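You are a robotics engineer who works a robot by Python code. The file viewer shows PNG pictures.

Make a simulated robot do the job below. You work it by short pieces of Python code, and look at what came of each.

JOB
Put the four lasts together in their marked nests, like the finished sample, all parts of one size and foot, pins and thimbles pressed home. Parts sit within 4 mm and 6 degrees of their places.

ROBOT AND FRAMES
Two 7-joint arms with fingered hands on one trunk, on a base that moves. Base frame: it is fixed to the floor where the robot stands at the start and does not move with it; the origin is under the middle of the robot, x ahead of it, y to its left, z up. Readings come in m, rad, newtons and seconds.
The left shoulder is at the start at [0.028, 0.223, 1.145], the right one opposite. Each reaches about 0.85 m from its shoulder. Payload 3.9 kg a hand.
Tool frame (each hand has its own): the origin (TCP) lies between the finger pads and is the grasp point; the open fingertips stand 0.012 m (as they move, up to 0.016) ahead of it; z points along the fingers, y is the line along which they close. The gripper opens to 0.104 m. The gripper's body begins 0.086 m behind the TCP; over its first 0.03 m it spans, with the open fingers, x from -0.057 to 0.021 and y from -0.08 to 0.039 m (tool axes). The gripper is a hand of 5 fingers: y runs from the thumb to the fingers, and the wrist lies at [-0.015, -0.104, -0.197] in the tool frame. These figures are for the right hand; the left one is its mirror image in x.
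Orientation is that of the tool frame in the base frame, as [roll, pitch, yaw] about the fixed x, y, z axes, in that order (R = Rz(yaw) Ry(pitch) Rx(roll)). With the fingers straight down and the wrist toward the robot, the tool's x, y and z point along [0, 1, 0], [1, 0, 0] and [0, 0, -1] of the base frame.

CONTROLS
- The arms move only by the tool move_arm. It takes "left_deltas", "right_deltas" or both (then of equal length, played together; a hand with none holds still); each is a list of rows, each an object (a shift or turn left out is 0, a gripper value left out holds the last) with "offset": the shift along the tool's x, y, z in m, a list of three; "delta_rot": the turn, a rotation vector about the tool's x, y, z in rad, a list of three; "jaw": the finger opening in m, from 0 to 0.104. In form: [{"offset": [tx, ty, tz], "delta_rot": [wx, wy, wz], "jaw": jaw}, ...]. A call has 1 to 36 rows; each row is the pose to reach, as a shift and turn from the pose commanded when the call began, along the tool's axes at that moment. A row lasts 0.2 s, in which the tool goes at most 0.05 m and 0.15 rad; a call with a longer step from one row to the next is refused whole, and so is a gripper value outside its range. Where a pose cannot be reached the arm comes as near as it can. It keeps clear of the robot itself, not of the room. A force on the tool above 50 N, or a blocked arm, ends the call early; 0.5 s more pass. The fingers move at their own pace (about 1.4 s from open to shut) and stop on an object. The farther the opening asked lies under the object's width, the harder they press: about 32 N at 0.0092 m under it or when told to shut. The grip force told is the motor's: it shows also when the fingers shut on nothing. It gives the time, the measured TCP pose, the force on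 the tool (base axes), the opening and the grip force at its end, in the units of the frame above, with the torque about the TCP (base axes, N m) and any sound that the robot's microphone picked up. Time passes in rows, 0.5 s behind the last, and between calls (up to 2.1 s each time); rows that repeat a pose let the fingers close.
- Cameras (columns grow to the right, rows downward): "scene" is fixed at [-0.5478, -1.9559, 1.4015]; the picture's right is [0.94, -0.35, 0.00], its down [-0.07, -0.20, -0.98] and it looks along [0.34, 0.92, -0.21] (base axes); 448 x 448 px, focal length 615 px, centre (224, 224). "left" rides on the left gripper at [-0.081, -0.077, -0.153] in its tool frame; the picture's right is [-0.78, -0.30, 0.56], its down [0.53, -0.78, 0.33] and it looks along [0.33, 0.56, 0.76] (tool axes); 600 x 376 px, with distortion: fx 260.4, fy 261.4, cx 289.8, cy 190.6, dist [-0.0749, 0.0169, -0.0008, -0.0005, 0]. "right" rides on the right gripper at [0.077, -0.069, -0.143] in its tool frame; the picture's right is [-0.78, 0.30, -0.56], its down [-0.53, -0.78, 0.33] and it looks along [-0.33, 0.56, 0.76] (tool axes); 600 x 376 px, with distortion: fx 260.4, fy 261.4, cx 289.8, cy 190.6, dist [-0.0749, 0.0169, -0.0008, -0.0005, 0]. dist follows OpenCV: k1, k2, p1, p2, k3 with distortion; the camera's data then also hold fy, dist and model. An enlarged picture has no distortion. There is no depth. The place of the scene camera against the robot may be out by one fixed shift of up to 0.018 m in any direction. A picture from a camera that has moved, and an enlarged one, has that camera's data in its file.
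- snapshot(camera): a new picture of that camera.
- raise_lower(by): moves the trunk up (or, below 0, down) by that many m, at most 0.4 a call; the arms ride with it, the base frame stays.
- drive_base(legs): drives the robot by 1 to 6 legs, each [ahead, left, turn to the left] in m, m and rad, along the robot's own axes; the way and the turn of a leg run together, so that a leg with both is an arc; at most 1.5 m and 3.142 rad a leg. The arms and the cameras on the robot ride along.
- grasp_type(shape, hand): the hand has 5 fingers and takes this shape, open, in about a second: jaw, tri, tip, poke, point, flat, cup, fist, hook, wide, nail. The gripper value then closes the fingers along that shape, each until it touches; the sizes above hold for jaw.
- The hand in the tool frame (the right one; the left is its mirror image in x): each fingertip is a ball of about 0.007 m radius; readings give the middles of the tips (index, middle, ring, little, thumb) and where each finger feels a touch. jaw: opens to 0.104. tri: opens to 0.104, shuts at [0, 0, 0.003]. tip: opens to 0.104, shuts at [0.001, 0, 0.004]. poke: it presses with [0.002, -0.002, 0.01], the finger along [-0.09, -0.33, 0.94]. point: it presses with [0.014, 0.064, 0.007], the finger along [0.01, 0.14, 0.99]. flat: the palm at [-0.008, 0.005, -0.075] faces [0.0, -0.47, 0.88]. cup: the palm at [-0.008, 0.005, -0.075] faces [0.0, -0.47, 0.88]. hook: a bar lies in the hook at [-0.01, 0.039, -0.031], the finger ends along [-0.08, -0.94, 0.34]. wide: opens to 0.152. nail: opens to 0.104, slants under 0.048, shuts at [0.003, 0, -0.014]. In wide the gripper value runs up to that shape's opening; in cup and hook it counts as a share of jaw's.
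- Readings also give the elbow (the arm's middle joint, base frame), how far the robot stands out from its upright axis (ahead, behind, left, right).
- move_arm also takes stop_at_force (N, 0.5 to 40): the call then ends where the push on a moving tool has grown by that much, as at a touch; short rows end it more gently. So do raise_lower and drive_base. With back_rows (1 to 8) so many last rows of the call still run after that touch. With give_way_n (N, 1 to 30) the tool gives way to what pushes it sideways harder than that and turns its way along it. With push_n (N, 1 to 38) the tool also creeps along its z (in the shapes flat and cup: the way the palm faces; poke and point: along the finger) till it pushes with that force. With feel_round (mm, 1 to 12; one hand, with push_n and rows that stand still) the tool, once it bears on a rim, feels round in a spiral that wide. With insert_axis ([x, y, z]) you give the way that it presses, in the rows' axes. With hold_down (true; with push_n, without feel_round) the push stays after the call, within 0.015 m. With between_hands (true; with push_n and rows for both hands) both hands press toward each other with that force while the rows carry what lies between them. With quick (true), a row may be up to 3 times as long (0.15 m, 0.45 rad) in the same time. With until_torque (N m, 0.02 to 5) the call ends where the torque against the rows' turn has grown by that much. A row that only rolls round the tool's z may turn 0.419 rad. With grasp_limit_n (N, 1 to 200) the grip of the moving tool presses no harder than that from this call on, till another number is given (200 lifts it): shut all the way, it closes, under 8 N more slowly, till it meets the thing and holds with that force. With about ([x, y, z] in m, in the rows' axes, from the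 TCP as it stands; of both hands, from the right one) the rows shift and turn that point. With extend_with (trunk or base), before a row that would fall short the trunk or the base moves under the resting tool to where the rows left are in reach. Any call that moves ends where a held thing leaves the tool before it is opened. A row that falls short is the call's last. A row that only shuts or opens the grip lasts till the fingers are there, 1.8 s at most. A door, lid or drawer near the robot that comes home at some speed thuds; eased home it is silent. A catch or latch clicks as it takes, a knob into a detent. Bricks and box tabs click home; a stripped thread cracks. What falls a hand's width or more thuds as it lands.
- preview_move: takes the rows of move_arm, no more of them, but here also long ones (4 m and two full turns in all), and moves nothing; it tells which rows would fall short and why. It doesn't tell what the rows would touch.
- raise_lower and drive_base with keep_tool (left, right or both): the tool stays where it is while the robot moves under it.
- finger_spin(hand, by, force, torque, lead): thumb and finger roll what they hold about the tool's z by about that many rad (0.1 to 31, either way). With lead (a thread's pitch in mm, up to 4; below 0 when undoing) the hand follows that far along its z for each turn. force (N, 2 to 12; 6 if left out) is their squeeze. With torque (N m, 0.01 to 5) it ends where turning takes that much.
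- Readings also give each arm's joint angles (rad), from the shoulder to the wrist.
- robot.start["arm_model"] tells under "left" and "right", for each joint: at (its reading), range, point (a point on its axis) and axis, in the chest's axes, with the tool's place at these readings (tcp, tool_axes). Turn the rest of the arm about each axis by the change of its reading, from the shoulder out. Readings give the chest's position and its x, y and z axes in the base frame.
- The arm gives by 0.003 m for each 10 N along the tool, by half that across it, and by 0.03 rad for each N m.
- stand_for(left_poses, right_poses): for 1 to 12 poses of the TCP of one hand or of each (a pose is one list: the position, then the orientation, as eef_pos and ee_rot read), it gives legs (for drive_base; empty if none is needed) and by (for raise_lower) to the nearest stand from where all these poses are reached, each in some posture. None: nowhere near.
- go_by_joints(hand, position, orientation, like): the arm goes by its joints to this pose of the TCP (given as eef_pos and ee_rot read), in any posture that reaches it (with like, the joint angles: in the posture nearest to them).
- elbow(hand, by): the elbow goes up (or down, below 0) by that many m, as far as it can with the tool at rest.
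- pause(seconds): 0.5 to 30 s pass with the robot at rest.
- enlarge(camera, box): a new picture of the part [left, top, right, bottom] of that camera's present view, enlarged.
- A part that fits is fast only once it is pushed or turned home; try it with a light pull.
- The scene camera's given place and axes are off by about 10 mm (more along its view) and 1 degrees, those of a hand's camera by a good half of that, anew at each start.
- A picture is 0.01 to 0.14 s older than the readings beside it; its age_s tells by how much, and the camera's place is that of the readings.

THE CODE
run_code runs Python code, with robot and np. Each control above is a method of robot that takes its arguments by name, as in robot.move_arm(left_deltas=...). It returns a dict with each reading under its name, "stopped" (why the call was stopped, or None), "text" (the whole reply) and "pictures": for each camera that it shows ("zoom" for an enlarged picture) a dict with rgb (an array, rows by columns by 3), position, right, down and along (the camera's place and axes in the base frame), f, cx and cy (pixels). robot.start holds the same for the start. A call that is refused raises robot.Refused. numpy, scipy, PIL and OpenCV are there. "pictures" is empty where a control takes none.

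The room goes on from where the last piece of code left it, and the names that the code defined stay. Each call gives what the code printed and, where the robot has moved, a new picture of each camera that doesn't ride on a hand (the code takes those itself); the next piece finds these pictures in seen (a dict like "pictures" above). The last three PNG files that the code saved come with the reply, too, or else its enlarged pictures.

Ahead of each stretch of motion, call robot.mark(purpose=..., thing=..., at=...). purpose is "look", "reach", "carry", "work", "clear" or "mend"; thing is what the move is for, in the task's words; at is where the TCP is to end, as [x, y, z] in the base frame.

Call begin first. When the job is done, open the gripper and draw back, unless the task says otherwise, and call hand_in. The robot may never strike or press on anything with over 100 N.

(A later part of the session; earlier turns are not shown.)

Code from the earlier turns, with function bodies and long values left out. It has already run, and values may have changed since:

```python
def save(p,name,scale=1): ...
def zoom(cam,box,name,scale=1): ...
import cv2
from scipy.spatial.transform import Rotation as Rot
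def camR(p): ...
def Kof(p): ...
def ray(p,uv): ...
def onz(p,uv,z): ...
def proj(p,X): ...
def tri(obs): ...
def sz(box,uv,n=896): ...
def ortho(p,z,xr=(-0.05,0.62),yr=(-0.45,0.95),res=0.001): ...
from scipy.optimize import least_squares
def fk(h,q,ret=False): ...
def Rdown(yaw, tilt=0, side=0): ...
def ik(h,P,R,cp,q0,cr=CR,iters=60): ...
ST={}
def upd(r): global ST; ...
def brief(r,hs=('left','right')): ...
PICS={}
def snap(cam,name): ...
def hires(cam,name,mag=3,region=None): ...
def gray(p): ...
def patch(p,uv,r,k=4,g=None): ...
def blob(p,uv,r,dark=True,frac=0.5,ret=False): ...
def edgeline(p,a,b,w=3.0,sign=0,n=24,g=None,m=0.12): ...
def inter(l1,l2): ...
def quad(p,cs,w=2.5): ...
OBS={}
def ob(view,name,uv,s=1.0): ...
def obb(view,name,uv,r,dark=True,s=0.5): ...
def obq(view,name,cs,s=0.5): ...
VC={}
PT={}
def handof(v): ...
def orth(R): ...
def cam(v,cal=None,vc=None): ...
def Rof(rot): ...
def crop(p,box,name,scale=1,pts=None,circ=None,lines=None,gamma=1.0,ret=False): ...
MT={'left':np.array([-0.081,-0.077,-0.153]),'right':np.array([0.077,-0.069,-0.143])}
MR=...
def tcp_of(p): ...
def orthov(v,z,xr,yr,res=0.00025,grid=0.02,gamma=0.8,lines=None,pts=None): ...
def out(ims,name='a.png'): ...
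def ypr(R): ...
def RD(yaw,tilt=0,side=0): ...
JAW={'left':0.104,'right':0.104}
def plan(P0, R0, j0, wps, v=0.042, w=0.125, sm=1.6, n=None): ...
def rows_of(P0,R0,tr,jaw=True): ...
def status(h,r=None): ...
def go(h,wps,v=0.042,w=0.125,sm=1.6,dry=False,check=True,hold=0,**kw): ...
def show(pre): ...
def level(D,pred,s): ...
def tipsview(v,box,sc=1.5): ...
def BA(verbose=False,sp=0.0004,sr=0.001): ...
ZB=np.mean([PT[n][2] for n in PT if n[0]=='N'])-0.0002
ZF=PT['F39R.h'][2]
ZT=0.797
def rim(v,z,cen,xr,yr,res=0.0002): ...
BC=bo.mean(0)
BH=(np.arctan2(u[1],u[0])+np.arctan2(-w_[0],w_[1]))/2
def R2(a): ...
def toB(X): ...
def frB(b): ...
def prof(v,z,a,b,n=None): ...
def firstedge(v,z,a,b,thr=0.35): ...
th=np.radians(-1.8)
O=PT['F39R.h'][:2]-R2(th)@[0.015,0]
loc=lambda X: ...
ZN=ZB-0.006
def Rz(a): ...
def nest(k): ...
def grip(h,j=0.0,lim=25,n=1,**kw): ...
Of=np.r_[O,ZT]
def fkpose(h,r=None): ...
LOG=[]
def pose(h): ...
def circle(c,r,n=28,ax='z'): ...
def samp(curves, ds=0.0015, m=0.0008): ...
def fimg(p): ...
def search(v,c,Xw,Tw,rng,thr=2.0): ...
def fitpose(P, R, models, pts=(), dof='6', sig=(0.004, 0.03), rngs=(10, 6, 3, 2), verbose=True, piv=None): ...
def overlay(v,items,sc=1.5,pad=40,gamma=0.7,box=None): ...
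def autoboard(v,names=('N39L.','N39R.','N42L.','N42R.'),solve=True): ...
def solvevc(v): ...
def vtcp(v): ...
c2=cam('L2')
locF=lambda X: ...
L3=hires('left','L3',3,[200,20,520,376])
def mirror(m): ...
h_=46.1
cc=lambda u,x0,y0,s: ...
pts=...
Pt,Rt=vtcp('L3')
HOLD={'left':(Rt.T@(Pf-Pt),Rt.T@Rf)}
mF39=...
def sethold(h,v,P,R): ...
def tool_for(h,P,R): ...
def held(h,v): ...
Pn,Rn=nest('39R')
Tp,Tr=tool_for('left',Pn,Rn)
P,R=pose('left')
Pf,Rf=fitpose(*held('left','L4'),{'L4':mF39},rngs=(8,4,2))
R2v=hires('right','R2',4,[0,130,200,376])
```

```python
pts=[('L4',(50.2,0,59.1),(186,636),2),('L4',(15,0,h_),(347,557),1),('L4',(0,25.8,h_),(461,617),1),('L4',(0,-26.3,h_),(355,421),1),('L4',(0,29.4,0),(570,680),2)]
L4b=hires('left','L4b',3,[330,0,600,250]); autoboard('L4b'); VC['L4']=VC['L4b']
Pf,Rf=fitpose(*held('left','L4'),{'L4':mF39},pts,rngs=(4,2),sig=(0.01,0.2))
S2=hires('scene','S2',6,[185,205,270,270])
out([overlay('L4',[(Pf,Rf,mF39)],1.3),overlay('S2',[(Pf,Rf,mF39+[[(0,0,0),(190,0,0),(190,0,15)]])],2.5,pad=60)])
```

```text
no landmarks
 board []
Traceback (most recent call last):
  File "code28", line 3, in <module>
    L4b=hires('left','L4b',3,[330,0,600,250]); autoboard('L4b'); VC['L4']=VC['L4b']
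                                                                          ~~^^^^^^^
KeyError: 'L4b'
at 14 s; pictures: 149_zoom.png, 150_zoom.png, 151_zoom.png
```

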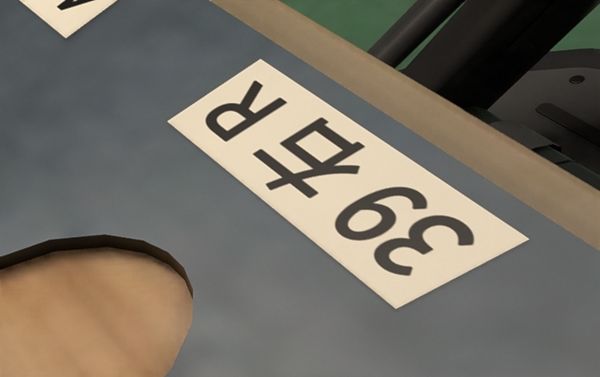

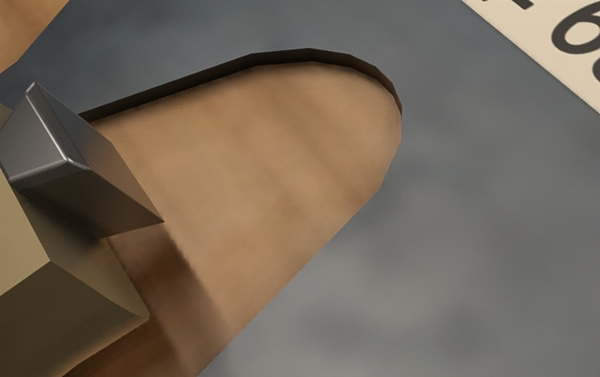

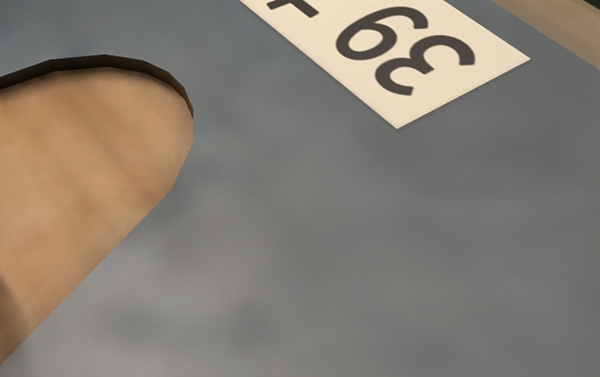

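```python
p=PICS['L4b']; c=cam('L4b'); X=np.array([PT['N39R.'+k] for k in ['TL','TR','BR','BL']]); uv=proj(c,X); print(uv,p['rgb'].shape); q=quad(p,quad(p,uv,w=7),w=2); print(q-uv)
out([crop(p,[0,0,1100,600],None,1,pts=list(uv),lines=[np.r_[q,q[:1]]],ret=True)])
```

```text
[[649.0912 555.8746]
 [395.9472 342.9258]
 [500.8584 272.9479]
 [798.9645 478.7016]] (827, 898, 3)
[[ 1.4295 -1.5894]
 [-7.2886  2.5157]
 [-7.8337  2.7945]
 [-6.6721  1.4456]]
at 14 s; pictures: a.png
```

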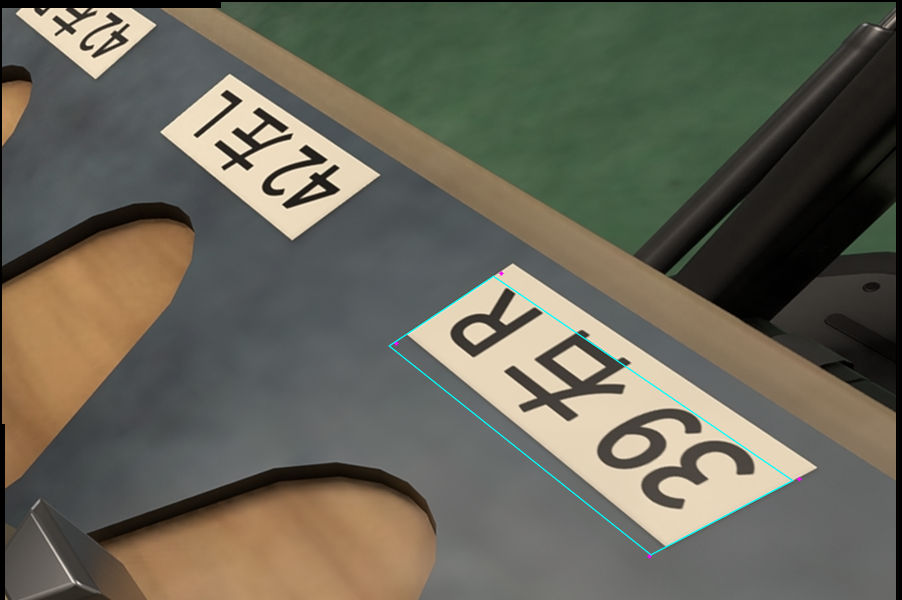

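```python
S2=hires('scene','S2',6,[140,175,365,310])
for nm in ['N39L.','N39R.','N42L.','N42R.']:
    u0=np.array([OBS[('S1',nm+k)][0] for k in ['TL','TR','BR','BL']]); print(nm,(quad(S2,u0)-u0).mean(0).round(2))
print(tcp_of(PICS['L4'])[0],ST['left_eef_pos'],fkpose('left')[0],ypr(tcp_of(PICS['L4'])[1]),ypr(Rof(ST['left_ee_rot'])),ypr(fkpose('left')[1]))
def findlabel(v,nm,rad=40):
    p=PICS[v]; c=cam(v); H,W=p['rgb'].shape[:2]; X=np.array([PT[nm+k] for k in ['TL','TR','BR','BL']]); uv=proj(c,X)
    if ((X-c['position'])@c['along']).min()<0.03 or uv.min()<4 or (uv[:,0]>W-4).any() or (uv[:,1]>H-4).any(): return None
    g=cv2.GaussianBlur(gray(p),(0,0),1.0); ar=np.sign(sum(np.cross(uv[i],uv[(i+1)%4]) for i in range(4))); ed=[];nn=[]
    for i in range(4):
        a,b=uv[i],uv[(i+1)%4]; t=(b-a)/np.linalg.norm(b-a)
        for s in np.linspace(0.08,0.92,10): ed.append(a+s*(b-a)); nn.append(np.array([-t[1],t[0]])*ar)
    ed=np.array(ed);nn=np.array(nn); D=np.mgrid[-rad:rad+1,-rad:rad+1].reshape(2,-1).T
    S_=lambda U:cv2.remap(g,U[...,0].astype(np.float32),U[...,1].astype(np.float32),cv2.INTER_LINEAR)
    sc=np.clip((S_(D[:,None]+ed+2.5*nn)+5)/(S_(D[:,None]+ed-2.5*nn)+5)-1,-0.2,0.3).mean(1); d=D[sc.argmax()]
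    try: q=quad(p,uv+d,w=4)
    except Exception: return None
    ins=np.array([q[i]*(1-s)+q[(i+1)%4]*s for i in range(4) for s in np.linspace(0.08,0.92,10)])
    good=(S_((ins+2*nn)[None])>1.1*S_((ins-2*nn)[None])+3).mean(); e=q-uv
    return q if good>0.9 and np.abs(e-e.mean(0)).max()<3+0.3*np.abs(e.mean(0)).max() else None
def autoboard(v,names=('N39L.','N39R.','N42L.','N42R.'),solve=True):
    got=[]
    for nm in names:
        q=findlabel(v,nm)
        if q is None: continue
        uv=proj(cam(v),np.array([PT[nm+k] for k in ['TL','TR','BR','BL']]))
        for k,u in zip(['TL','TR','BR','BL'],q): ob(v,nm+k,u,0.5)
        got.append((nm,(q-uv).mean(0).round(1).tolist()))
    print(' board',got)
    if solve: solvevc(v)
L4=hires('left','L4f'); autoboard('L4f')
for n,u in [('B42R.h',(1456,27.5)),('B39L.h',(1657,143.5))]:
    u=cc(u,0,0,0.8); u=(u[0]-1004/0.8,u[1]); print(n,blob(R2v,u,12)-proj(cam('R2'),PT[n]))
out([crop(L4,[300,0,1966,900],None,0.7,pts=proj(cam('L4f'),np.array(list(PT.values()))),ret=True)])
```

```text
N39L. [ 0.01 -0.  ]
N39R. [ 0. -0.]
N42L. [-0.  0.]
N42R. [-0.01 -0.01]
[0.209  0.1444 0.8472] [0.211, 0.145, 0.8486] [0.2106 0.1439 0.8469] [-90.4614   0.16     0.1694] [-90.4585   0.1485  -0.0573] [-90.478    0.1409   0.0566]
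 board [('N39R.', [14.2, -10.1]), ('N42L.', [6.5, -8.7])]
 vc L4f [-1.3  1.4  1.6  0.6 -0.5  2. ] rms 0.73
B42R.h [[-5.644   2.6989]]
B39L.h [[-5.2066  2.8135]]
at 14 s; pictures: a.png
```

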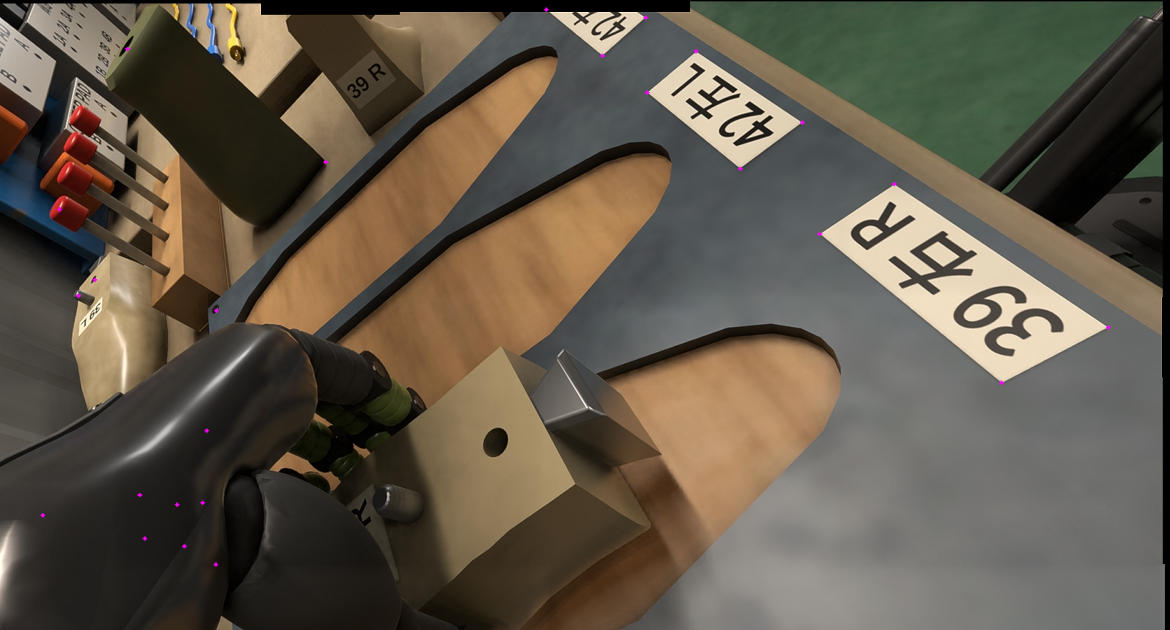

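```python
def avgview(p):
    if p.get('avg') or 'tcp' not in p: return
    P,R=tcp_of(p); h=p['hand']; Pn_=(P+p['tcp'])/2; Rn_=orth(2*R+Rof(p['rot'])); Rc=Rn_@MR[h]
    p.update(position=Pn_+Rn_@MT[h],right=Rc[:,0],down=Rc[:,1],along=Rc[:,2],avg=True)
dd={h:[] for h in MT}
for k,p in PICS.items():
    if 'tcp' in p and k.endswith(('_raw','l0','r0')): P,R=tcp_of(p); dd[p['hand']].append(np.r_[R.T@(P-p['tcp']),Rot.from_matrix(R.T@Rof(p['rot'])).as_rotvec()]*1000)
for h in dd: print(h,np.unique(np.round(dd[h],1),axis=0))
for p in PICS.values(): avgview(p)
_h=hires
def hires(cam_,name,mag=3,region=None):
    p=_h(cam_,name,mag,region); avgview(p); PICS.pop(name+'_raw',None); return p
v='L4f'
u7=lambda u:cc(u,300,0,0.7)
ob(v,'H42R.bl',u7((325,161)),1.5); ob(v,'boltFR',u7((215,310)),1.5); ob(v,'F39L.h',u7((95,279)),1.5)
BA(True,sp=0.0007,sr=0.0012); show(('N39L','bolt','F39R.h'))
```

```text
left [[-2.3 -0.4  0.3 -0.9 -2.2  1.5]
 [-2.   0.6  1.4 -0.2 -4.  -0.1]
 [-1.6 -0.4 -0.1  0.2  0.2  0.3]
 [-1.6  0.9  1.5  0.2 -2.   0.2]
 [ 0.  -3.   0.2 -0.2 -0.2 -0.3]]
right [[ 1.1 -0.8  2.4 -1.5  1.2  0.4]
 [ 1.1  1.   0.2  1.5 -1.2 -0.4]
 [ 2.8 -0.1  2.3 -2.2  1.9 -0.7]]
left rot [11.3  0.9 -4.3] cam in tool [ -83.6  -83.9 -154.9] sd [0.6 0.6 0.9] [1.8 1.4 1.7]
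right rot [ 7.3  0.9 11.3] cam in tool [  83.   -87.1 -160.9] sd [1.3 1.5 1.1] [3.4 3.  1.8]
cost 42.6 n 189
L1 33 rms 0.19 [-0.5  0.1 -0.2 -0.6 -0.6 -0.8] []
L2 33 rms 0.30 [ 0.1 -0.1  0.2 -0.3  0.5 -0.1] []
L3 8 rms 0.12 [-0.1 -0.1 -0.5  0.8 -0.3  0. ] []
L4f 11 rms 0.20 [-0.2  0.8  0.8  0.  -0.3  0.8] []
R1 27 rms 0.26 [ 0.   0.1 -0.1  0.   0.1  0.2] []
S1 39 rms 0.21 [0. 0. 0. 0. 0. 0.] []
l0 5 rms 0.55 [ 0.5  0.1 -0.4 -0.3  0.6 -0.1] []
r0 3 rms 0.27 [-0.1  0.1 -0.1 -0.  -0.1 -0.1] []
F39R.h [ 65.1 387.7 845.3]; N39L.BL [ 30.1 295.2 816.9]; N39L.BR [ 30.1 225.  816.9]; N39L.TL [ 54.1 295.2 816.8]; N39L.TR [ 54.2 225.2 816.9]; boltFL [350.5 314.1 816.8]; boltFR [ 351.7 -136.8  816.9]; boltNL [ 34.2 314.1 816.9]; boltNR [  33.4 -140.   816.9]
at 14 s; pictures: none, as the robot has not moved
```

```python
def refresh():
    global BC,BH,ZB,ZT,ZN,ZF
    lab=np.array([[PT[n+k] for k in ['TL','TR','BR','BL']] for n in ('N39L.','N39R.','N42L.','N42R.')])
    bo=np.array([PT[k][:2] for k in ['boltNL','boltNR','boltFL','boltFR']]); BC=bo.mean(0)
    u=(bo[2]+bo[3]-bo[0]-bo[1]); w_=(bo[0]+bo[2]-bo[1]-bo[3]); BH=(np.arctan2(u[1],u[0])+np.arctan2(-w_[0],w_[1]))/2
    ZB=lab[...,2].mean()-0.0002; ZT=ZB-0.0174; ZN=ZB-0.006; ZF=ZT+0.0461
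    print('board',BC,np.degrees(BH).round(2),'ZB %.4f ZT %.4f'%(ZB,ZT),'labels',np.array([toB(l.mean(0)) for l in lab]).round(4).tolist())
refresh()
for v,n,a,b in [('L1','39R toe',(.35,.152),(.33,.152)),('L4f','39R heel',(.065,.147),(.085,.147)),('L4f','42L heel',(.06,.031),(.08,.031)),('L1','39R l',(.22,.2),(.22,.18)),('L1','39R r',(.22,.093),(.22,.115)),('L4f','39L r',(.2,.205),(.2,.225)),('L4f','42L r',(.2,-.027),(.2,-.01))]:
    e=firstedge(v,ZB,a,b,0.25); print(v,n,(toB(e[0])*1000).round(1),(toB(e[1])*1000).round(1))
dxy=np.array([L4['cx']-PICS['L4']['cx'],L4['cy']-PICS['L4']['cy']])
pts=[('L4f',L,np.array(u)+dxy,s) for _,L,u,s in pts]
Pf,Rf=fitpose(*held('left','L4f'),{'L4f':mF39},pts,rngs=(4,2),sig=(0.01,0.2))
out([overlay('L4f',[(Pf,Rf,mF39)],1.3),overlay('S2',[(Pf,Rf,mF39+[[(0,0,0),(190,0,0),(190,0,15)]])],2.5,pad=60)])
```

```text
board [0.1925 0.0878] 0.15 ZB 0.8167 ZT 0.7993 labels [[-0.1499, 0.1727], [-0.1501, 0.0577], [-0.1504, -0.0577], [-0.1507, -0.173]]
L1 39R toe [147.6  63.8] [143.9  63.8]
L4f 39R heel [-116.    59.5] [-113.2   59.5]
L4f 42L heel [-126.1  -56.5] [-121.7  -56.5]
L1 39R l [ 27.8 105.6] [ 27.8 105.6]
L1 39R r [27.6 15. ] [27.6 18.4]
L4f 39L r [  7.9 124.8] [  7.9 126.6]
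L4f 42L r [   7.2 -109.3] [   7.3 -100.5]
 pose [149.9 145.1 830.7] rpy [0.81 6.42 0.9 ] sd [0.14 0.29 0.25] [0.27 0.13 0.13]
   L4f 0:18/28(0.1) 1:34/34(0.3) 2:18/23(0.0) 3:4/4(-0.1) 4:1/3(0.7) 5:7/30(-0.7) 6:12/13(0.2) 7:0/13(-2.2) 8:10/11(-0.1)
   pts [[0.4, 1.3], [0.3, -1.1], [0.8, 0.9], [0.8, 0.3], [2.4, -0.6]]
at 14 s; pictures: a.png
```

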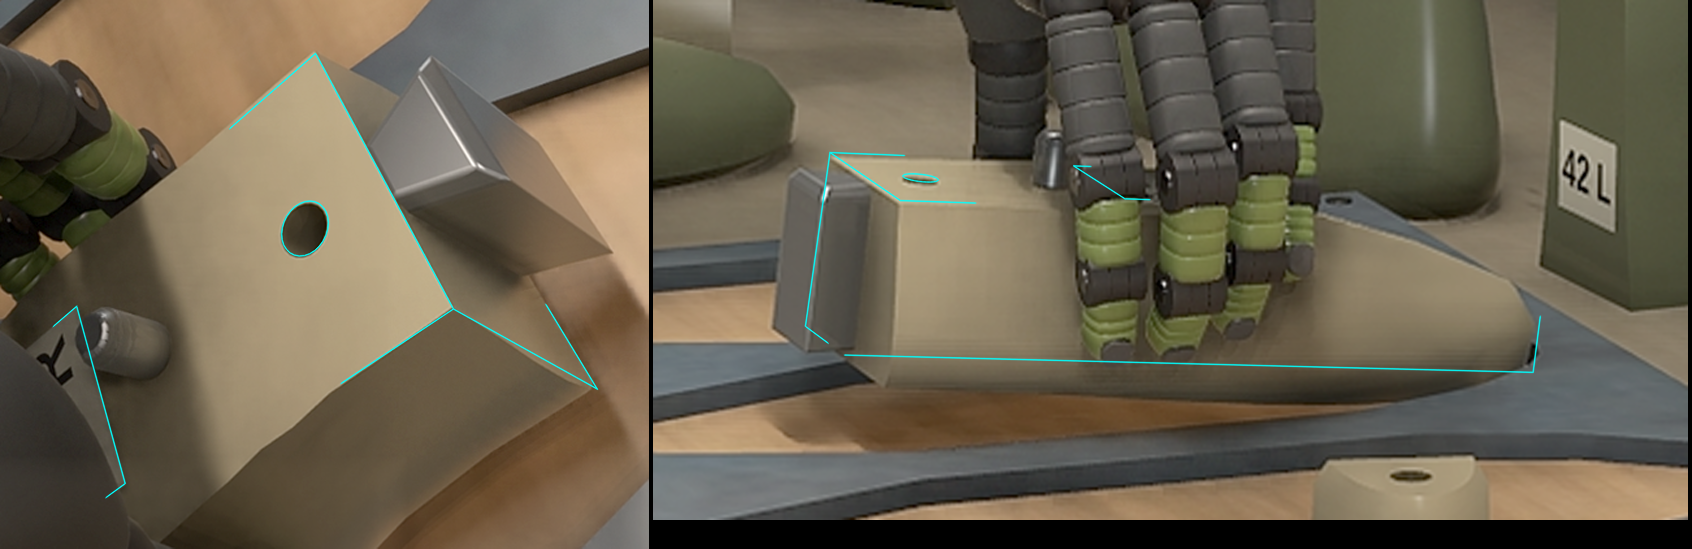

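```python
EST={}
def go(h,wps,v=0.042,w=0.125,sm=1.6,dry=False,check=True,hold=0,base=None,**kw):
    P0,R0=pose(h) if base is None else (vtcp(base) if isinstance(base,str) else base)
    tr=plan(P0,R0,JAW[h],wps,v,w,sm); usej=any(wp[2] is not None for wp in wps)
    tr=tr+[tr[-1]]*hold
    if len(tr)>36: raise Exception('too many rows %d'%len(tr))
    rows=rows_of(P0,R0,tr,usej)
    if check or dry:
        pv=robot.preview_move(**{h+'_deltas':rows}); ok='every row is in reach' in pv['text']
        if dry or not ok: print('rows',len(rows),'preview:',pv['text'].split('\n'+h+' fingertips')[0])
        if dry: return ok
        if not ok: raise Exception('preview failed')
    r=upd(robot.move_arm(**{h+'_deltas':rows},**kw))
    if usej: JAW[h]=tr[-1][2]
    EST[h]=(tr[-1][0],tr[-1][1])
    P,R=status(h,r); print('   err mm',((P-tr[-1][0])*1000).round(1),'deg',np.degrees(Rot.from_matrix(R@tr[-1][1].T).as_rotvec()).round(2))
    return r
def status(h,r=None):
    r=ST if r is None else r; P,R=pose(h)
    print('%s t=%.1f stop=%s P=%s ypr=%s F=%s T=%s w=%.4f gf=%.1f q=%s'%(h,r['clock'],r['stopped'],(P*1000).round(1),ypr(R).round(2),r[h+'_wrist_force'],r[h+'_wrist_torque'],r[h+'_grip_width'],r[h+'_gripper_force'],np.round(r[h+'_joint angles'],2).tolist()))
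    o='left' if h=='right' else 'right'
    known=('clock','left_','right_','trunk travel','robot x','stands out','chest ','left joints allow','right joints allow')
    ex=[l for l in r['text'].split('\n') if not l.startswith(known) or (('touch' in l or 'mean' in l) and l.startswith(h))]
    if ex: print('  ',' | '.join(ex))
    return P,R
NEST={'39L':(-0.0442,0.1725),'39R':(-0.0442,0.0577),'42L':(-0.0488,-0.0574),'42R':(-0.0488,-0.1724)}
sethold('left','L4f',Pf,Rf)
Pn,Rn=nest('39R'); Tp,Tr=tool_for('left',Pn,Rn); print(Tp,ypr(Tr))
r=go('left',[(Tp+[0,0,0.005],Tr,None,0.004),(Tp+[0,0,-0.004],None,None,0.003)],w=0.04,base='L4f',stop_at_force=6)
L5=hires('left','L5'); autoboard('L5'); Pf,Rf=fitpose(*held('left','L5'),{'L5':mF39},rngs=(14,8,4,2),sig=(0.005,0.05)); print(Pn)
S3=hires('scene','S3',6,[185,205,270,270])
out([overlay('L5',[(Pf,Rf,mF39)],1,box=[600,450,1400,1150]),overlay('S3',[(Pf,Rf,mF39+[[(0,0,0),(190,0,0),(190,0,15)]])],2.5,pad=60)])
```

```text
hold [-61.1   0.2  16.4]
[0.207  0.1446 0.834 ] [-91.2099  -0.4904   6.5667]
left t=15.4 stop=None P=[206.  143.9 832.3] ypr=[-91.35  -0.42   6.27] F=[-0.6, -0.1, 0.3] T=[0.11, -0.1, -0.02] w=0.0750 gf=25.2 q=[0.55, 0.54, -0.68, 1.82, 1.18, -1.35, -0.87]
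   left_touch: [[-0.0052, 0.0371, 0.0047], [0.011, 0.038, 0.0048], [0.0272, 0.0374, 0.0009], -, [-0.0001, -0.0395, 0.0051]]
   err mm [-0.9 -0.7  2.3] deg [ 0.08  0.29 -0.15]
 board [('N39R.', [1.3, -3.2])]
 vc L5 [-0.7  0.7 -0.6 -0.4 -0.3 -0.3] rms 0.24
 pose [148.  145.9 809.8] rpy [ 0.35 -0.06 -0.16] sd [0.18 0.35 0.27] [0.34 0.14 0.15]
   L5 0:22/28(0.1) 1:34/34(0.1) 2:19/23(0.1) 3:4/4(-0.2) 4:1/3(0.4) 5:9/30(-0.4) 6:10/13(-0.4) 7:0/13(-2.6) 8:10/11(0.0)
[0.1481 0.1454 0.8107]
at 15 s; pictures: scene, a.png
```

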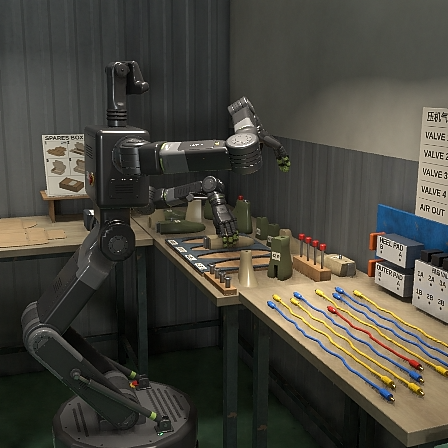

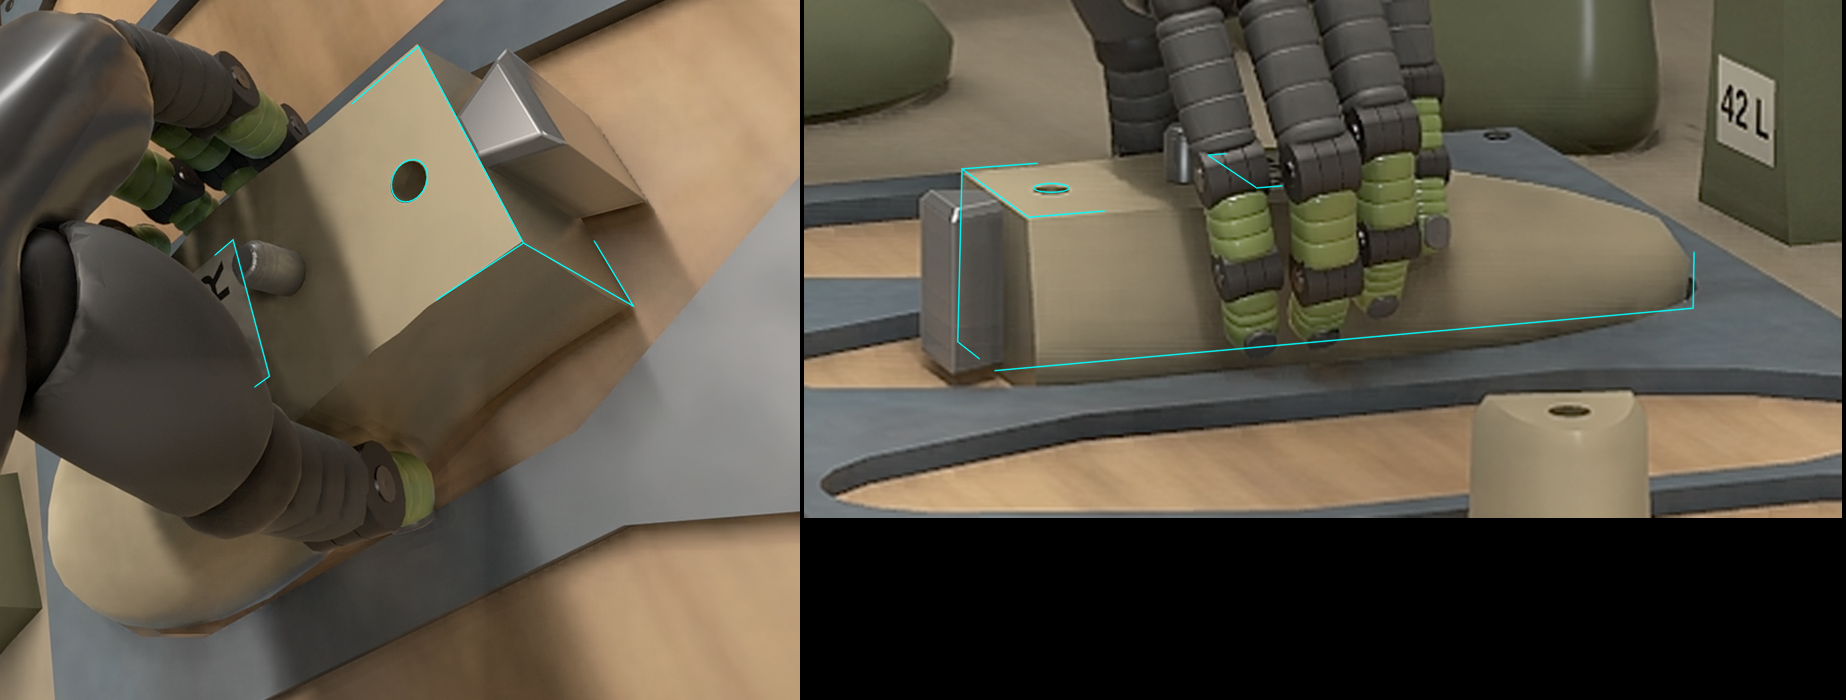

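```python
PLACED={'F39R':(Pf,Rf)}
S3b=hires('scene','S3b',6,[160,150,260,240]); c=cam('S3b'); Pt,Rt=vtcp('L5')
out([crop(c,[0,0,700,600],None,1.6,gamma=0.6,pts=proj(c,[cam('L5')['position'],Pt+Rt@[0.015,-0.104,-0.197],Pt]),ret=True)])
Sc=cam('S1')
for n,u,z in [('F42L.st',(146,199),ZT+.059),('H39R.h',(94,134),ZT+.135),('H42L.h',(434,92),ZT+.135),('H39R c1',(74,326),ZT),('H39R c2',(45,311),ZT),('H42L c1',(456,272),ZT),('H42L c2',(490,259),ZT),('H39L c',(369,290),ZT)]: print(n,onz(Sc,u,z))
```

```text
F42L.st [0.1315 0.728  0.8583]
H39R.h [0.0608 0.602  0.9343]
H42L.h [0.355  0.6981 0.9343]
H39R c1 [0.0363 0.574  0.7993]
H39R c2 [0.0277 0.6286 0.7993]
H42L c1 [0.3592 0.6579 0.7993]
H42L c2 [0.4005 0.6947 0.7993]
H39L c [0.2755 0.6188 0.7993]
at 15 s; pictures: a.png
```

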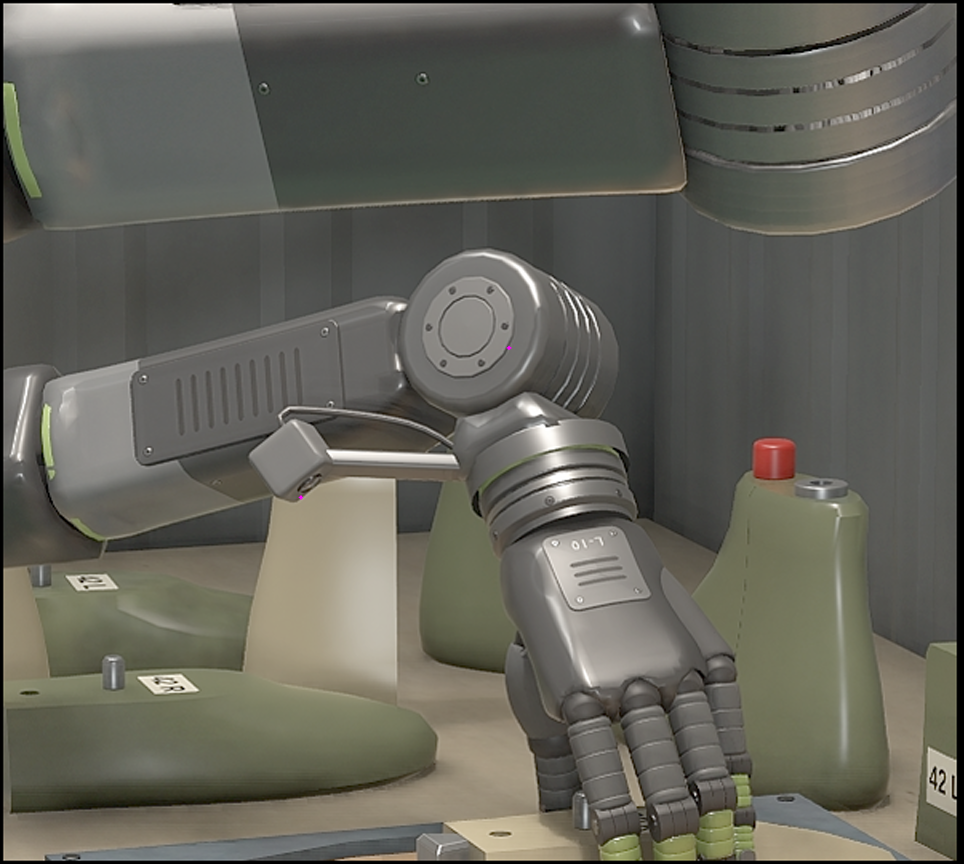

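```python
def armpts(h,r=None):
    r=ST if r is None else r; P,R,pts_,ax=fk(h,r[h+'_joint angles'],True); cr=orth(np.array(r['chest axes']).T); return np.array(r['chest position'])+pts_@cr.T
print('elbow',ST['left_elbow'],armpts('left')[[3,5]])
def release(h,j,then,**kw):
    # open in place, then go on in the same call
    P0,R0=pose(h); tr=plan(P0,R0,j,then,**{k:kw[k] for k in kw if k in('v','w','sm')}); rows=[{'jaw':j}]+rows_of(P0,R0,tr,True)
    if len(rows)>36: raise Exception('too many rows %d'%len(rows))
    pv=robot.preview_move(**{h+'_deltas':rows})
    if 'every row is in reach' not in pv['text']: print(pv['text']); raise Exception('preview failed')
    r=upd(robot.move_arm(**{h+'_deltas':rows})); JAW[h]=tr[-1][2]; P,R=status(h,r); print('   err mm',((P-tr[-1][0])*1000).round(1),'elbow',r[h+'_elbow']); return r
th=np.radians(-2.5); O42=np.r_[PT['F42R.h'][:2]-R2(th)@[0.0162,0],ZT]; G=O42+Rz(th)@[0.076,0.001,0.022]; print(G)
P,R=pose('left')
robot.mark(purpose='clear',thing='forepart 39 R',at=(P+[0,0,0.07]).tolist())
r=release('left',0.092,[(P+[0,0,0.075],None,None,0.03)],sm=1.0)
robot.mark(purpose='reach',thing='forepart 42 R',at=G.tolist())
r=go('left',[(np.r_[G[:2],0.905],RD(-92.5),0.102),(G+[0,0,0.062],None,None)]); print('elbow',ST['left_elbow'],armpts('left')[[3,5]])
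L6=hires('left','L6'); autoboard('L6'); out([crop(L6,[400,0,1966,1233],None,0.8,ret=True)])
```

```text
elbow [-0.0217, 0.4397, 0.9553] [[-0.0229  0.4382  0.9559]
 [ 0.2027  0.25    1.0302]]
[0.1248 0.496  0.8213]
left t=18.7 stop=None P=[206.7 145.  903.9] ypr=[-91.23  -0.4    6.18] F=[0.2, 0.4, 0.7] T=[-0.02, 0.0, -0.01] w=0.0917 gf=0.0 q=[0.67, 0.55, -0.64, 1.91, 1.26, -1.48, -0.74]
   err mm [ 0.7  1.2 -3.3] elbow [0.0015, 0.4408, 0.9786]
left t=21.2 stop=None P=[123.7 496.3 883.3] ypr=[-92.39  -0.12   0.25] F=[-0.1, 0.3, -0.4] T=[0.0, -0.02, 0.03] w=0.0979 gf=0.0 q=[0.04, 1.23, -0.02, 1.6, 1.88, -1.58, -1.58]
   err mm [-1.1  0.3 -0. ] deg [-0.13 -0.24  0.11]
elbow [-0.1593, 0.5897, 1.0866] [[-0.1608  0.5928  1.0879]
 [ 0.1421  0.6014  1.0835]]
 board [('N39L.', [1.2, 1.6]), ('N39R.', [1.2, 1.9]), ('N42L.', [1.4, 2.3])]
 vc L6 [-0.2  0.1 -0.3  1.7 -1.  -0.1] rms 0.25
at 21 s; pictures: scene, a.png
```

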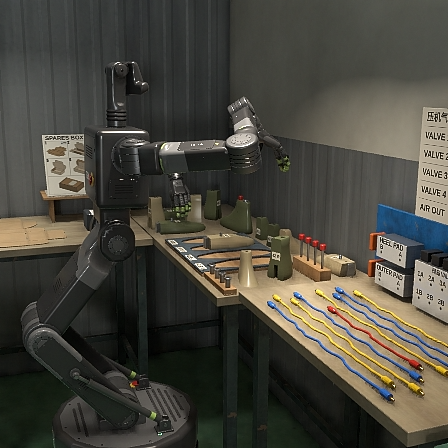

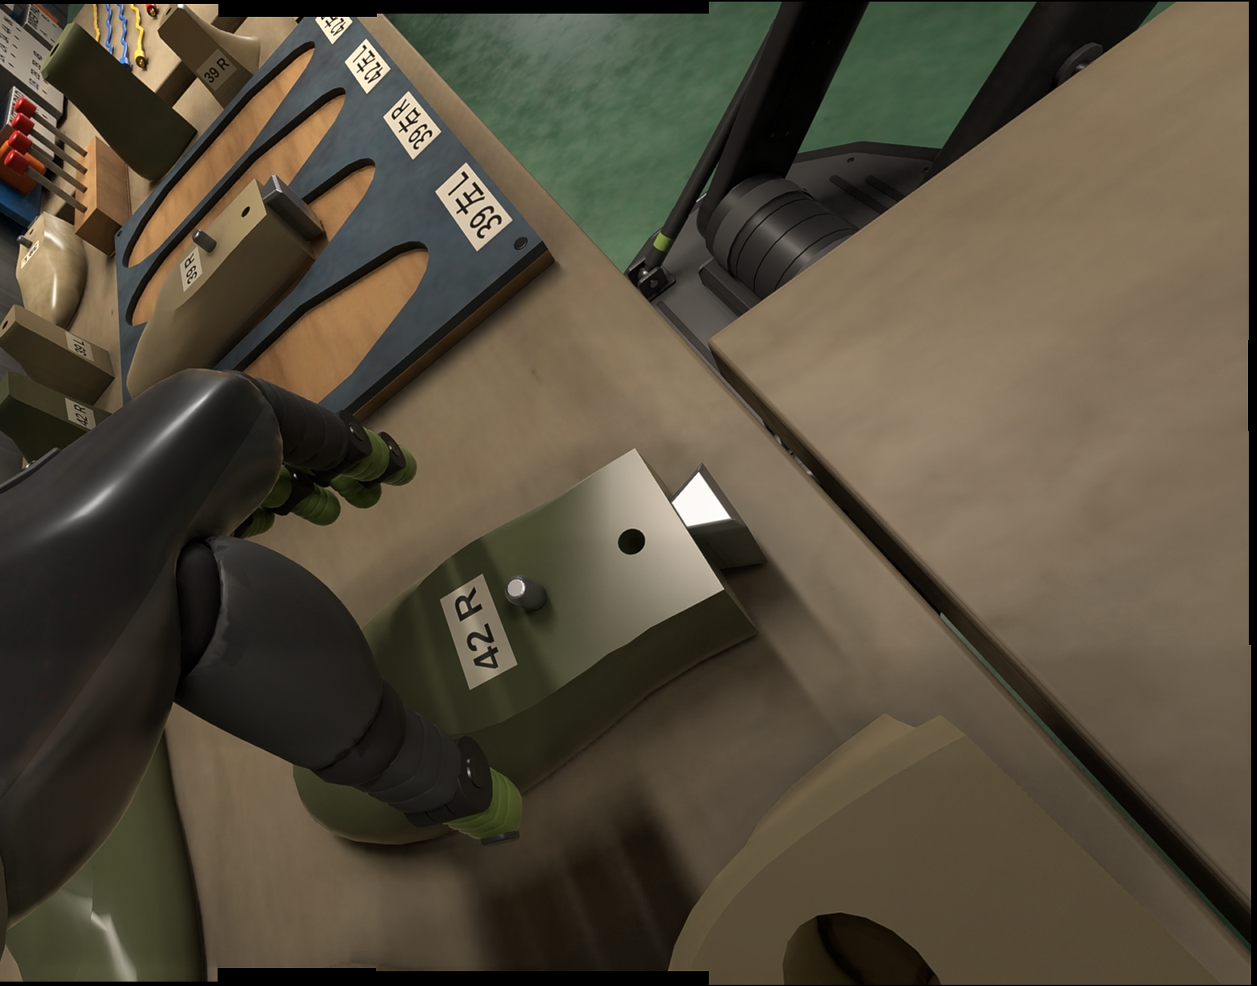

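```python
_plan=plan
def plan(P0,R0,j0,wps,v=0.042,w=0.125,sm=1.6,n=None):
    tr=_plan(P0,R0,j0,[(a[0],a[1],None)+tuple(a[3:]) for a in wps],v,w,sm,n); js=[a[2] for a in wps if a[2] is not None]
    return [(P,R,js[-1] if js else j0) for P,R,j in tr]
u8=lambda u:cc(u,400,0,0.8); c=cam('L6')
hole=onz(c,blob(L6,u8((631,541)),17),ZF); lab=np.array([onz(c,u,ZF+.0004) for u in quad(L6,[u8(u) for u in [(471,689),(440,598),(483,574),(518,665)]])])
rr=onz(c,u8((635,448)),ZF); rl=onz(c,u8((724,589)),ZF); bl=onz(c,u8((759,633)),ZT); st=onz(c,u8((516,588)),ZF+.013)
th=np.mean([np.arctan2(*(lab.mean(0)-hole)[1::-1]),np.arctan2(*(rl-rr)[1::-1])-np.pi/2]); print(np.degrees([np.arctan2(*(lab.mean(0)-hole)[1::-1]),np.arctan2(*(rl-rr)[1::-1])-np.pi/2]))
d=-(R2(th).T@((rr+rl)/2-hole)[:2])[0]; O42=np.r_[hole[:2]-R2(th)@[d,0],ZT]; lf=lambda X:(Rz(th).T@(X-O42)*1000).round(1)
print(O42,[lf(X).tolist() for X in [hole,rr,rl,bl,st,*lab,onz(c,u8((608,652)),ZF),onz(c,u8((550,504)),ZF),onz(c,u8((520,795)),ZT+.004)]])
print('H39R hole',onz(c,u8((860,965)),ZT+.135))
```

```text
[-2.9583 -3.0302]
[0.0485 0.4984 0.7993] [[16.4, -0.0, 46.1], [-0.0, -28.8, 46.1], [0.0, 27.2, 46.1], [0.4, 31.9, 0.0], [54.4, -0.0, 59.1], [88.9, 18.1, 46.5], [89.0, -18.0, 46.5], [68.9, -18.0, 46.5], [68.9, 18.1, 46.5], [39.1, 28.1, 46.1], [34.9, -27.8, 46.1], [104.3, 48.1, 4.0]]
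H39R hole [0.059  0.5988 0.9343]
at 21 s; pictures: none, as the robot has not moved
```

```python
mF42=[circle((16.3,0,h_),4.45),[(0,-28.7,h_),(0,27.3,h_)],[(68.9,-18,46.5),(68.9,18,46.5)],[(68.9,-18,46.5),(76,-18,46.5)],[(68.9,18,46.5),(74,18,46.5)],[(0,27.3,h_),(0,31.7,0)],[(0,27.3,h_),(20,27.0,h_)],[(0,-28.7,h_),(20,-28.2,h_)],[(0,31.7,0),(0,13,0)]]
Pf,Rf=fitpose(O42,Rz(th),{'L6':mF42},dof='xyt',rngs=(4,2))
G=Pf+Rf@[0.076,0.001,0.022]
def grip(h,j=0.0,lim=25,n=3,**kw):
    r=upd(robot.move_arm(**{h+'_deltas':[{'jaw':j}]*n},grasp_limit_n=lim,**kw)); JAW[h]=j; status(h,r); print('   tips',(np.array(r[h+'_fingertips'])*1000).round(1).tolist()); return r
r=go('left',[(G+[0,0,0.04],RD(-90+np.degrees(th)),0.102,0.025),(G,None,None,0.02)],base='L6')
if r['stopped'] is None and np.linalg.norm(r['left_wrist_force'])<3: r=grip('left',n=4)
L7=hires('left','L7'); autoboard('L7')
Pf,Rf=fitpose(Pf,Rf,{'L7':mF42},rngs=(14,8,4,2),sig=(0.004,0.004,0.001,0.01,0.01,0.03)); sethold('left','L7',Pf,Rf)
out([overlay('L7',[(Pf,Rf,mF42)],1,box=[600,450,1400,1150])])
```

```text
pose [ 48.5 498.5 799.3] rpy [-0.   -0.   -3.11] sd [0.05 0.1  0.  ] [0.   0.   0.12]
   L6 0:28/28(0.4) 1:37/37(0.1) 2:23/23(0.3) 3:4/4(0.2) 4:3/3(0.8) 5:30/30(-0.4) 6:13/13(0.1) 7:0/13(-1.5) 8:11/12(0.5)
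left t=22.6 stop=None P=[123.7 495.9 821.3] ypr=[-92.9   -0.16  -0.36] F=[-0.1, 0.9, 0.2] T=[0.01, 0.02, -0.02] w=0.0979 gf=0.0 q=[0.08, 1.13, -0.12, 1.5, 1.78, -1.54, -1.67]
   err mm [-0.8  0.6 -0. ] deg [-0.14  0.37  0.1 ]
left t=24.3 stop=None P=[123.3 495.5 822.2] ypr=[-92.9    0.12  -0.28] F=[-0.7, -1.8, 1.7] T=[0.12, -0.01, -0.05] w=0.0885 gf=25.2 q=[0.08, 1.13, -0.12, 1.5, 1.78, -1.54, -1.67]
   left_mean force: [-0.12, -0.38, 0.35] | left_touch: [[-0.0066, 0.0387, -0.0082], [0.0125, 0.0431, 0.0055], [0.0275, 0.0429, 0.0023], -, [-0.0005, -0.0424, 0.0057]]
   tips [[-5.0, 48.1, 5.7], [11.1, 48.1, 4.0], [27.1, 48.5, 0.0], [42.2, 50.5, -15.4], [0.2, -47.1, 4.6]]
 board [('N39L.', [-0.3, -0.7]), ('N39R.', [-0.6, -0.4])]
 vc L7 [-0.1  0.2  0.2  0.2  0.4  0.8] rms 0.22
 pose [ 48.7 498.8 798.6] rpy [-0.08 -0.22 -3.05] sd [0.11 0.35 0.22] [0.35 0.14 0.12]
   L7 0:28/28(0.1) 1:36/37(0.2) 2:23/23(0.1) 3:4/4(0.3) 4:3/3(1.0) 5:30/30(-0.5) 6:13/13(0.1) 7:0/13(-2.4) 8:12/12(-0.1)
 hold [-74.8   0.6  23.8]
at 24 s; pictures: scene, a.png
```

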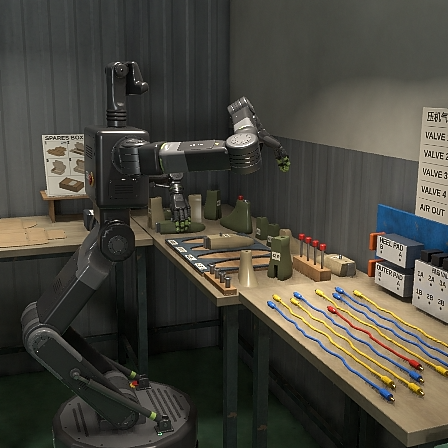

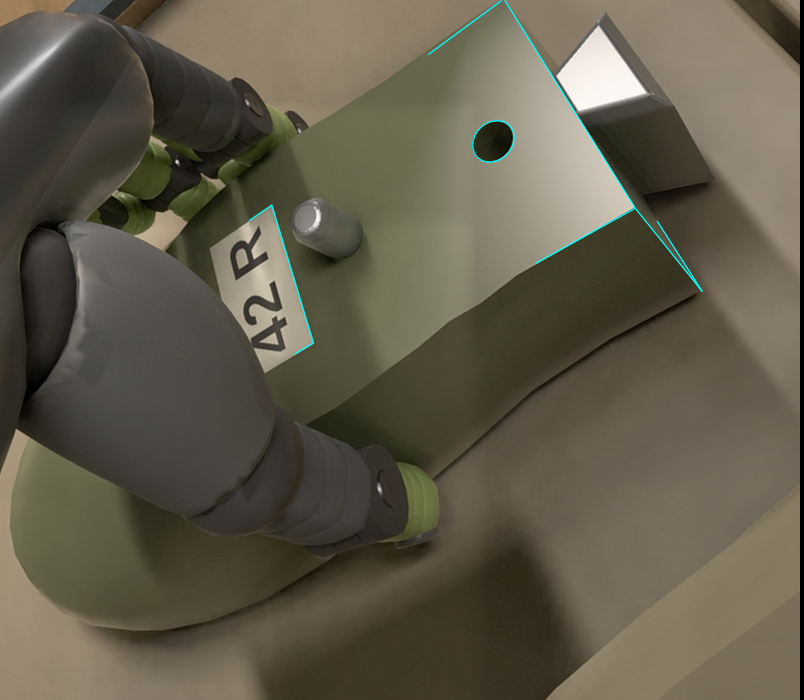

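```python
ZN=ZB-0.0065
Pn,Rn=nest('42R'); Tp,Tr=tool_for('left',Pn,Rn); print(Tp,ypr(Tr))
robot.mark(purpose='carry',thing='forepart 42 R to its nest',at=Tp.tolist())
P,R=pose('left')
r=go('left',[(P+[0,0,0.05],None,None,0.02),(P+[0.02,-0.06,0.105],None,None,0.035),(np.r_[Tp[0],Tp[1]+0.10,P[2]+0.105],Tr,None,0.04),(Tp+[0,0,0.06],None,None,0.03),(Tp+[0,0,0.03],None,None,0.02)]); print(ST['left_elbow'])
def lookhold(h,v,m,rngs=(30,20,12,6,3,2),sig=(0.005,0.08),piv=(70,0,20),extra=None):
    hires(h,v); autoboard(v); P,R=held(h,v)
    best=None
    P,R=fitpose(P,R,{v:m,**(extra or {})},rngs=rngs,sig=sig,piv=piv); return P,R
Pf,Rf=lookhold('left','L8',mF42); print('pred',held('left','L8')[0],'nest',Pn)
out([overlay('L8',[(Pf,Rf,mF42)],0.8,box=[500,0,1966,1150])])
```

```text
[ 0.2191 -0.0839  0.8334] [-89.7592   0.2221  -0.4511]
left t=29.4 stop=None P=[219.4 -86.2 861.9] ypr=[-89.75   0.43  -0.31] F=[-0.3, 0.4, -5.5] T=[-0.03, 0.06, 0.0] w=0.0887 gf=25.0 q=[0.86, -0.01, -0.97, 1.39, 1.02, -1.32, -0.54]
   left_touch: [[-0.0072, 0.0389, -0.0083], [0.0113, 0.0442, 0.0045], [0.0291, 0.0443, 0.0016], -, [0.0003, -0.0411, 0.0051]]
   err mm [ 0.3 -2.3 -1.5] deg [ 0.21 -0.14  0.01]
[0.0706, 0.2619, 0.9859]
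 board [('N42R.', [3.7, -1.4])]
 vc L8 [-1.3  0.5 -0.6  0.7 -0.4  0.5] rms 0.47
 pose [145.7 -90.4 840.5] rpy [-3.06  1.47 -0.25] sd [0.12 0.36 0.24] [0.42 0.21 0.13]
   L8 0:18/28(0.6) 1:37/37(0.0) 2:16/23(0.6) 3:0/4(0.0) 4:1/3(-0.1) 5:30/30(-0.0) 6:10/13(-0.0) 7:13/13(-0.5) 8:2/12(-0.0)
pred [ 0.1456 -0.0867  0.8396] nest [ 0.1441 -0.0847  0.8102]
at 29 s; pictures: scene, a.png
```

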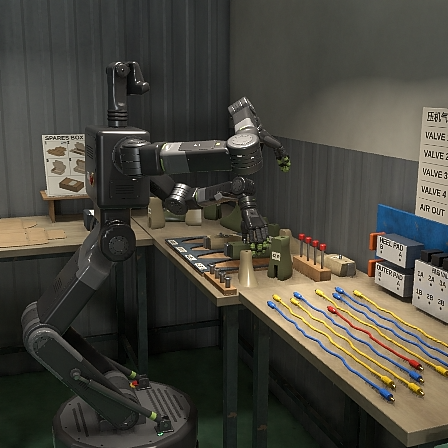

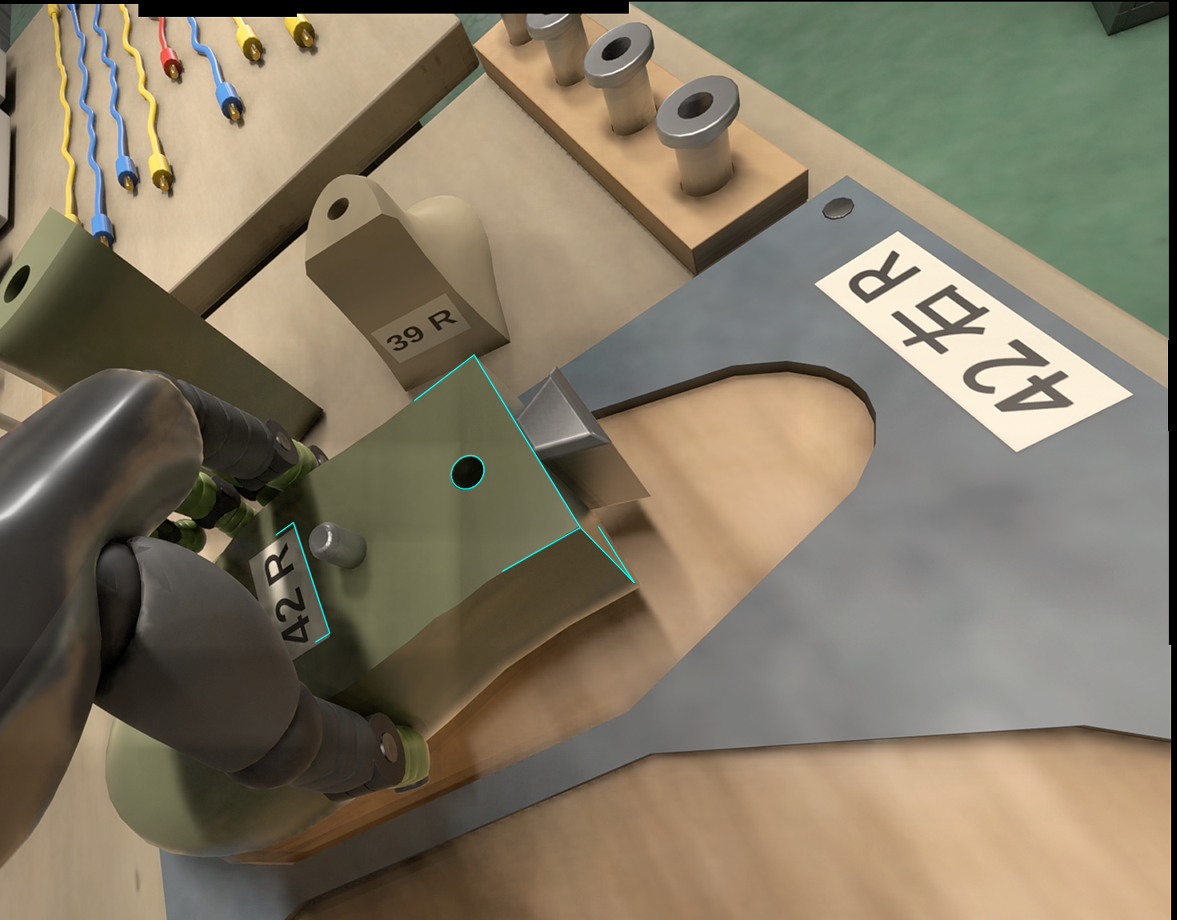

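```python
v='L8'; u8=lambda u:cc(u,500,0,0.8)
obb(v,'B39R.h',u8((338,208)),15); obb(v,'H42R.h',u8((16,284)),24); ob(v,'boltNR',u8((838,208)),1.5); ob(v,'H42R.bl',u8((325,412)),1.5)
ob(v,'th1',u8((696,105)),1.5); ob(v,'th2',u8((616,48)),1.5)
BA(False,sp=0.0007,sr=0.0012); refresh(); ZN=ZB-0.0065; show(('th','B39R','H42R','bolt'))
S4=hires('scene','S4',6,[205,215,300,285])
mS=lambda m:[m[0],m[1],m[7]]
Pf,Rf=fitpose(Pf,Rf,{'L8':mF42,'S4':mS(mF42)},rngs=(5,3,2),sig=(0.005,0.08),piv=(70,0,20)); sethold('left','L8',Pf,Rf)
Pn,Rn=nest('42R'); Tp,Tr=tool_for('left',Pn,Rn); print(Pn,Tp,ypr(Tr))
out([overlay('S4',[(Pf,Rf,mF42+[[(0,0,0),(204,0,0),(204,0,15)]])],2.5,pad=60)])
```

```text
left rot [11.9  1.1 -4. ] cam in tool [ -83.4  -84.1 -154.8] sd [0.6 0.5 0.8] [1.3 1.1 1.3]
right rot [ 6.8  2.5 11.3] cam in tool [  83.5  -87.7 -161.4] sd [1.1 1.3 1. ] [3.1 2.6 1.6]
cost 64.6 n 255
L2 33 rms 0.52 [ 0.1 -0.3  0.2 -0.9  0.7 -0.1] [('B39R.h', [-3.0, 4.4])]
board [0.1925 0.0882] 0.07 ZB 0.8167 ZT 0.7993 labels [[-0.1502, 0.1724], [-0.1503, 0.0575], [-0.1504, -0.0577], [-0.1507, -0.1729]]
B39R.h [ 158.9 -205.8  888.4]; H42R.bl [ 228.8 -218.9  799.7]; H42R.h [ 271.1 -236.3  934.4]; boltFL [350.5 314.  816.7]; boltFR [ 351.4 -137.2  816.7]; boltNL [ 34.1 314.2 816.7]; boltNR [  33.8 -138.5  816.7]; th1 [  49.9 -180.2  848.4]; th2 [  50.  -228.3  848.7]
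 pose [144.3 -87.3 840.4] rpy [-0.5   1.91  0.06] sd [0.1  0.31 0.22] [0.38 0.19 0.14]
   L8 0:28/28(0.3) 1:36/37(0.1) 2:4/23(-0.5) 3:0/4(2.0) 4:0/3(1.9) 5:27/30(-0.1) 6:12/13(-0.0) 7:0/13(-2.2) 8:0/12(1.6)
   S4 0:28/28(0.2) 1:37/37(-0.1) 2:13/13(-0.1)
 hold [-75.1   0.9  21.3]
[ 0.1439 -0.0843  0.8102] [ 0.2183 -0.0834  0.8336] [-89.7248   0.9409   1.6009]
at 29 s; pictures: a.png
```

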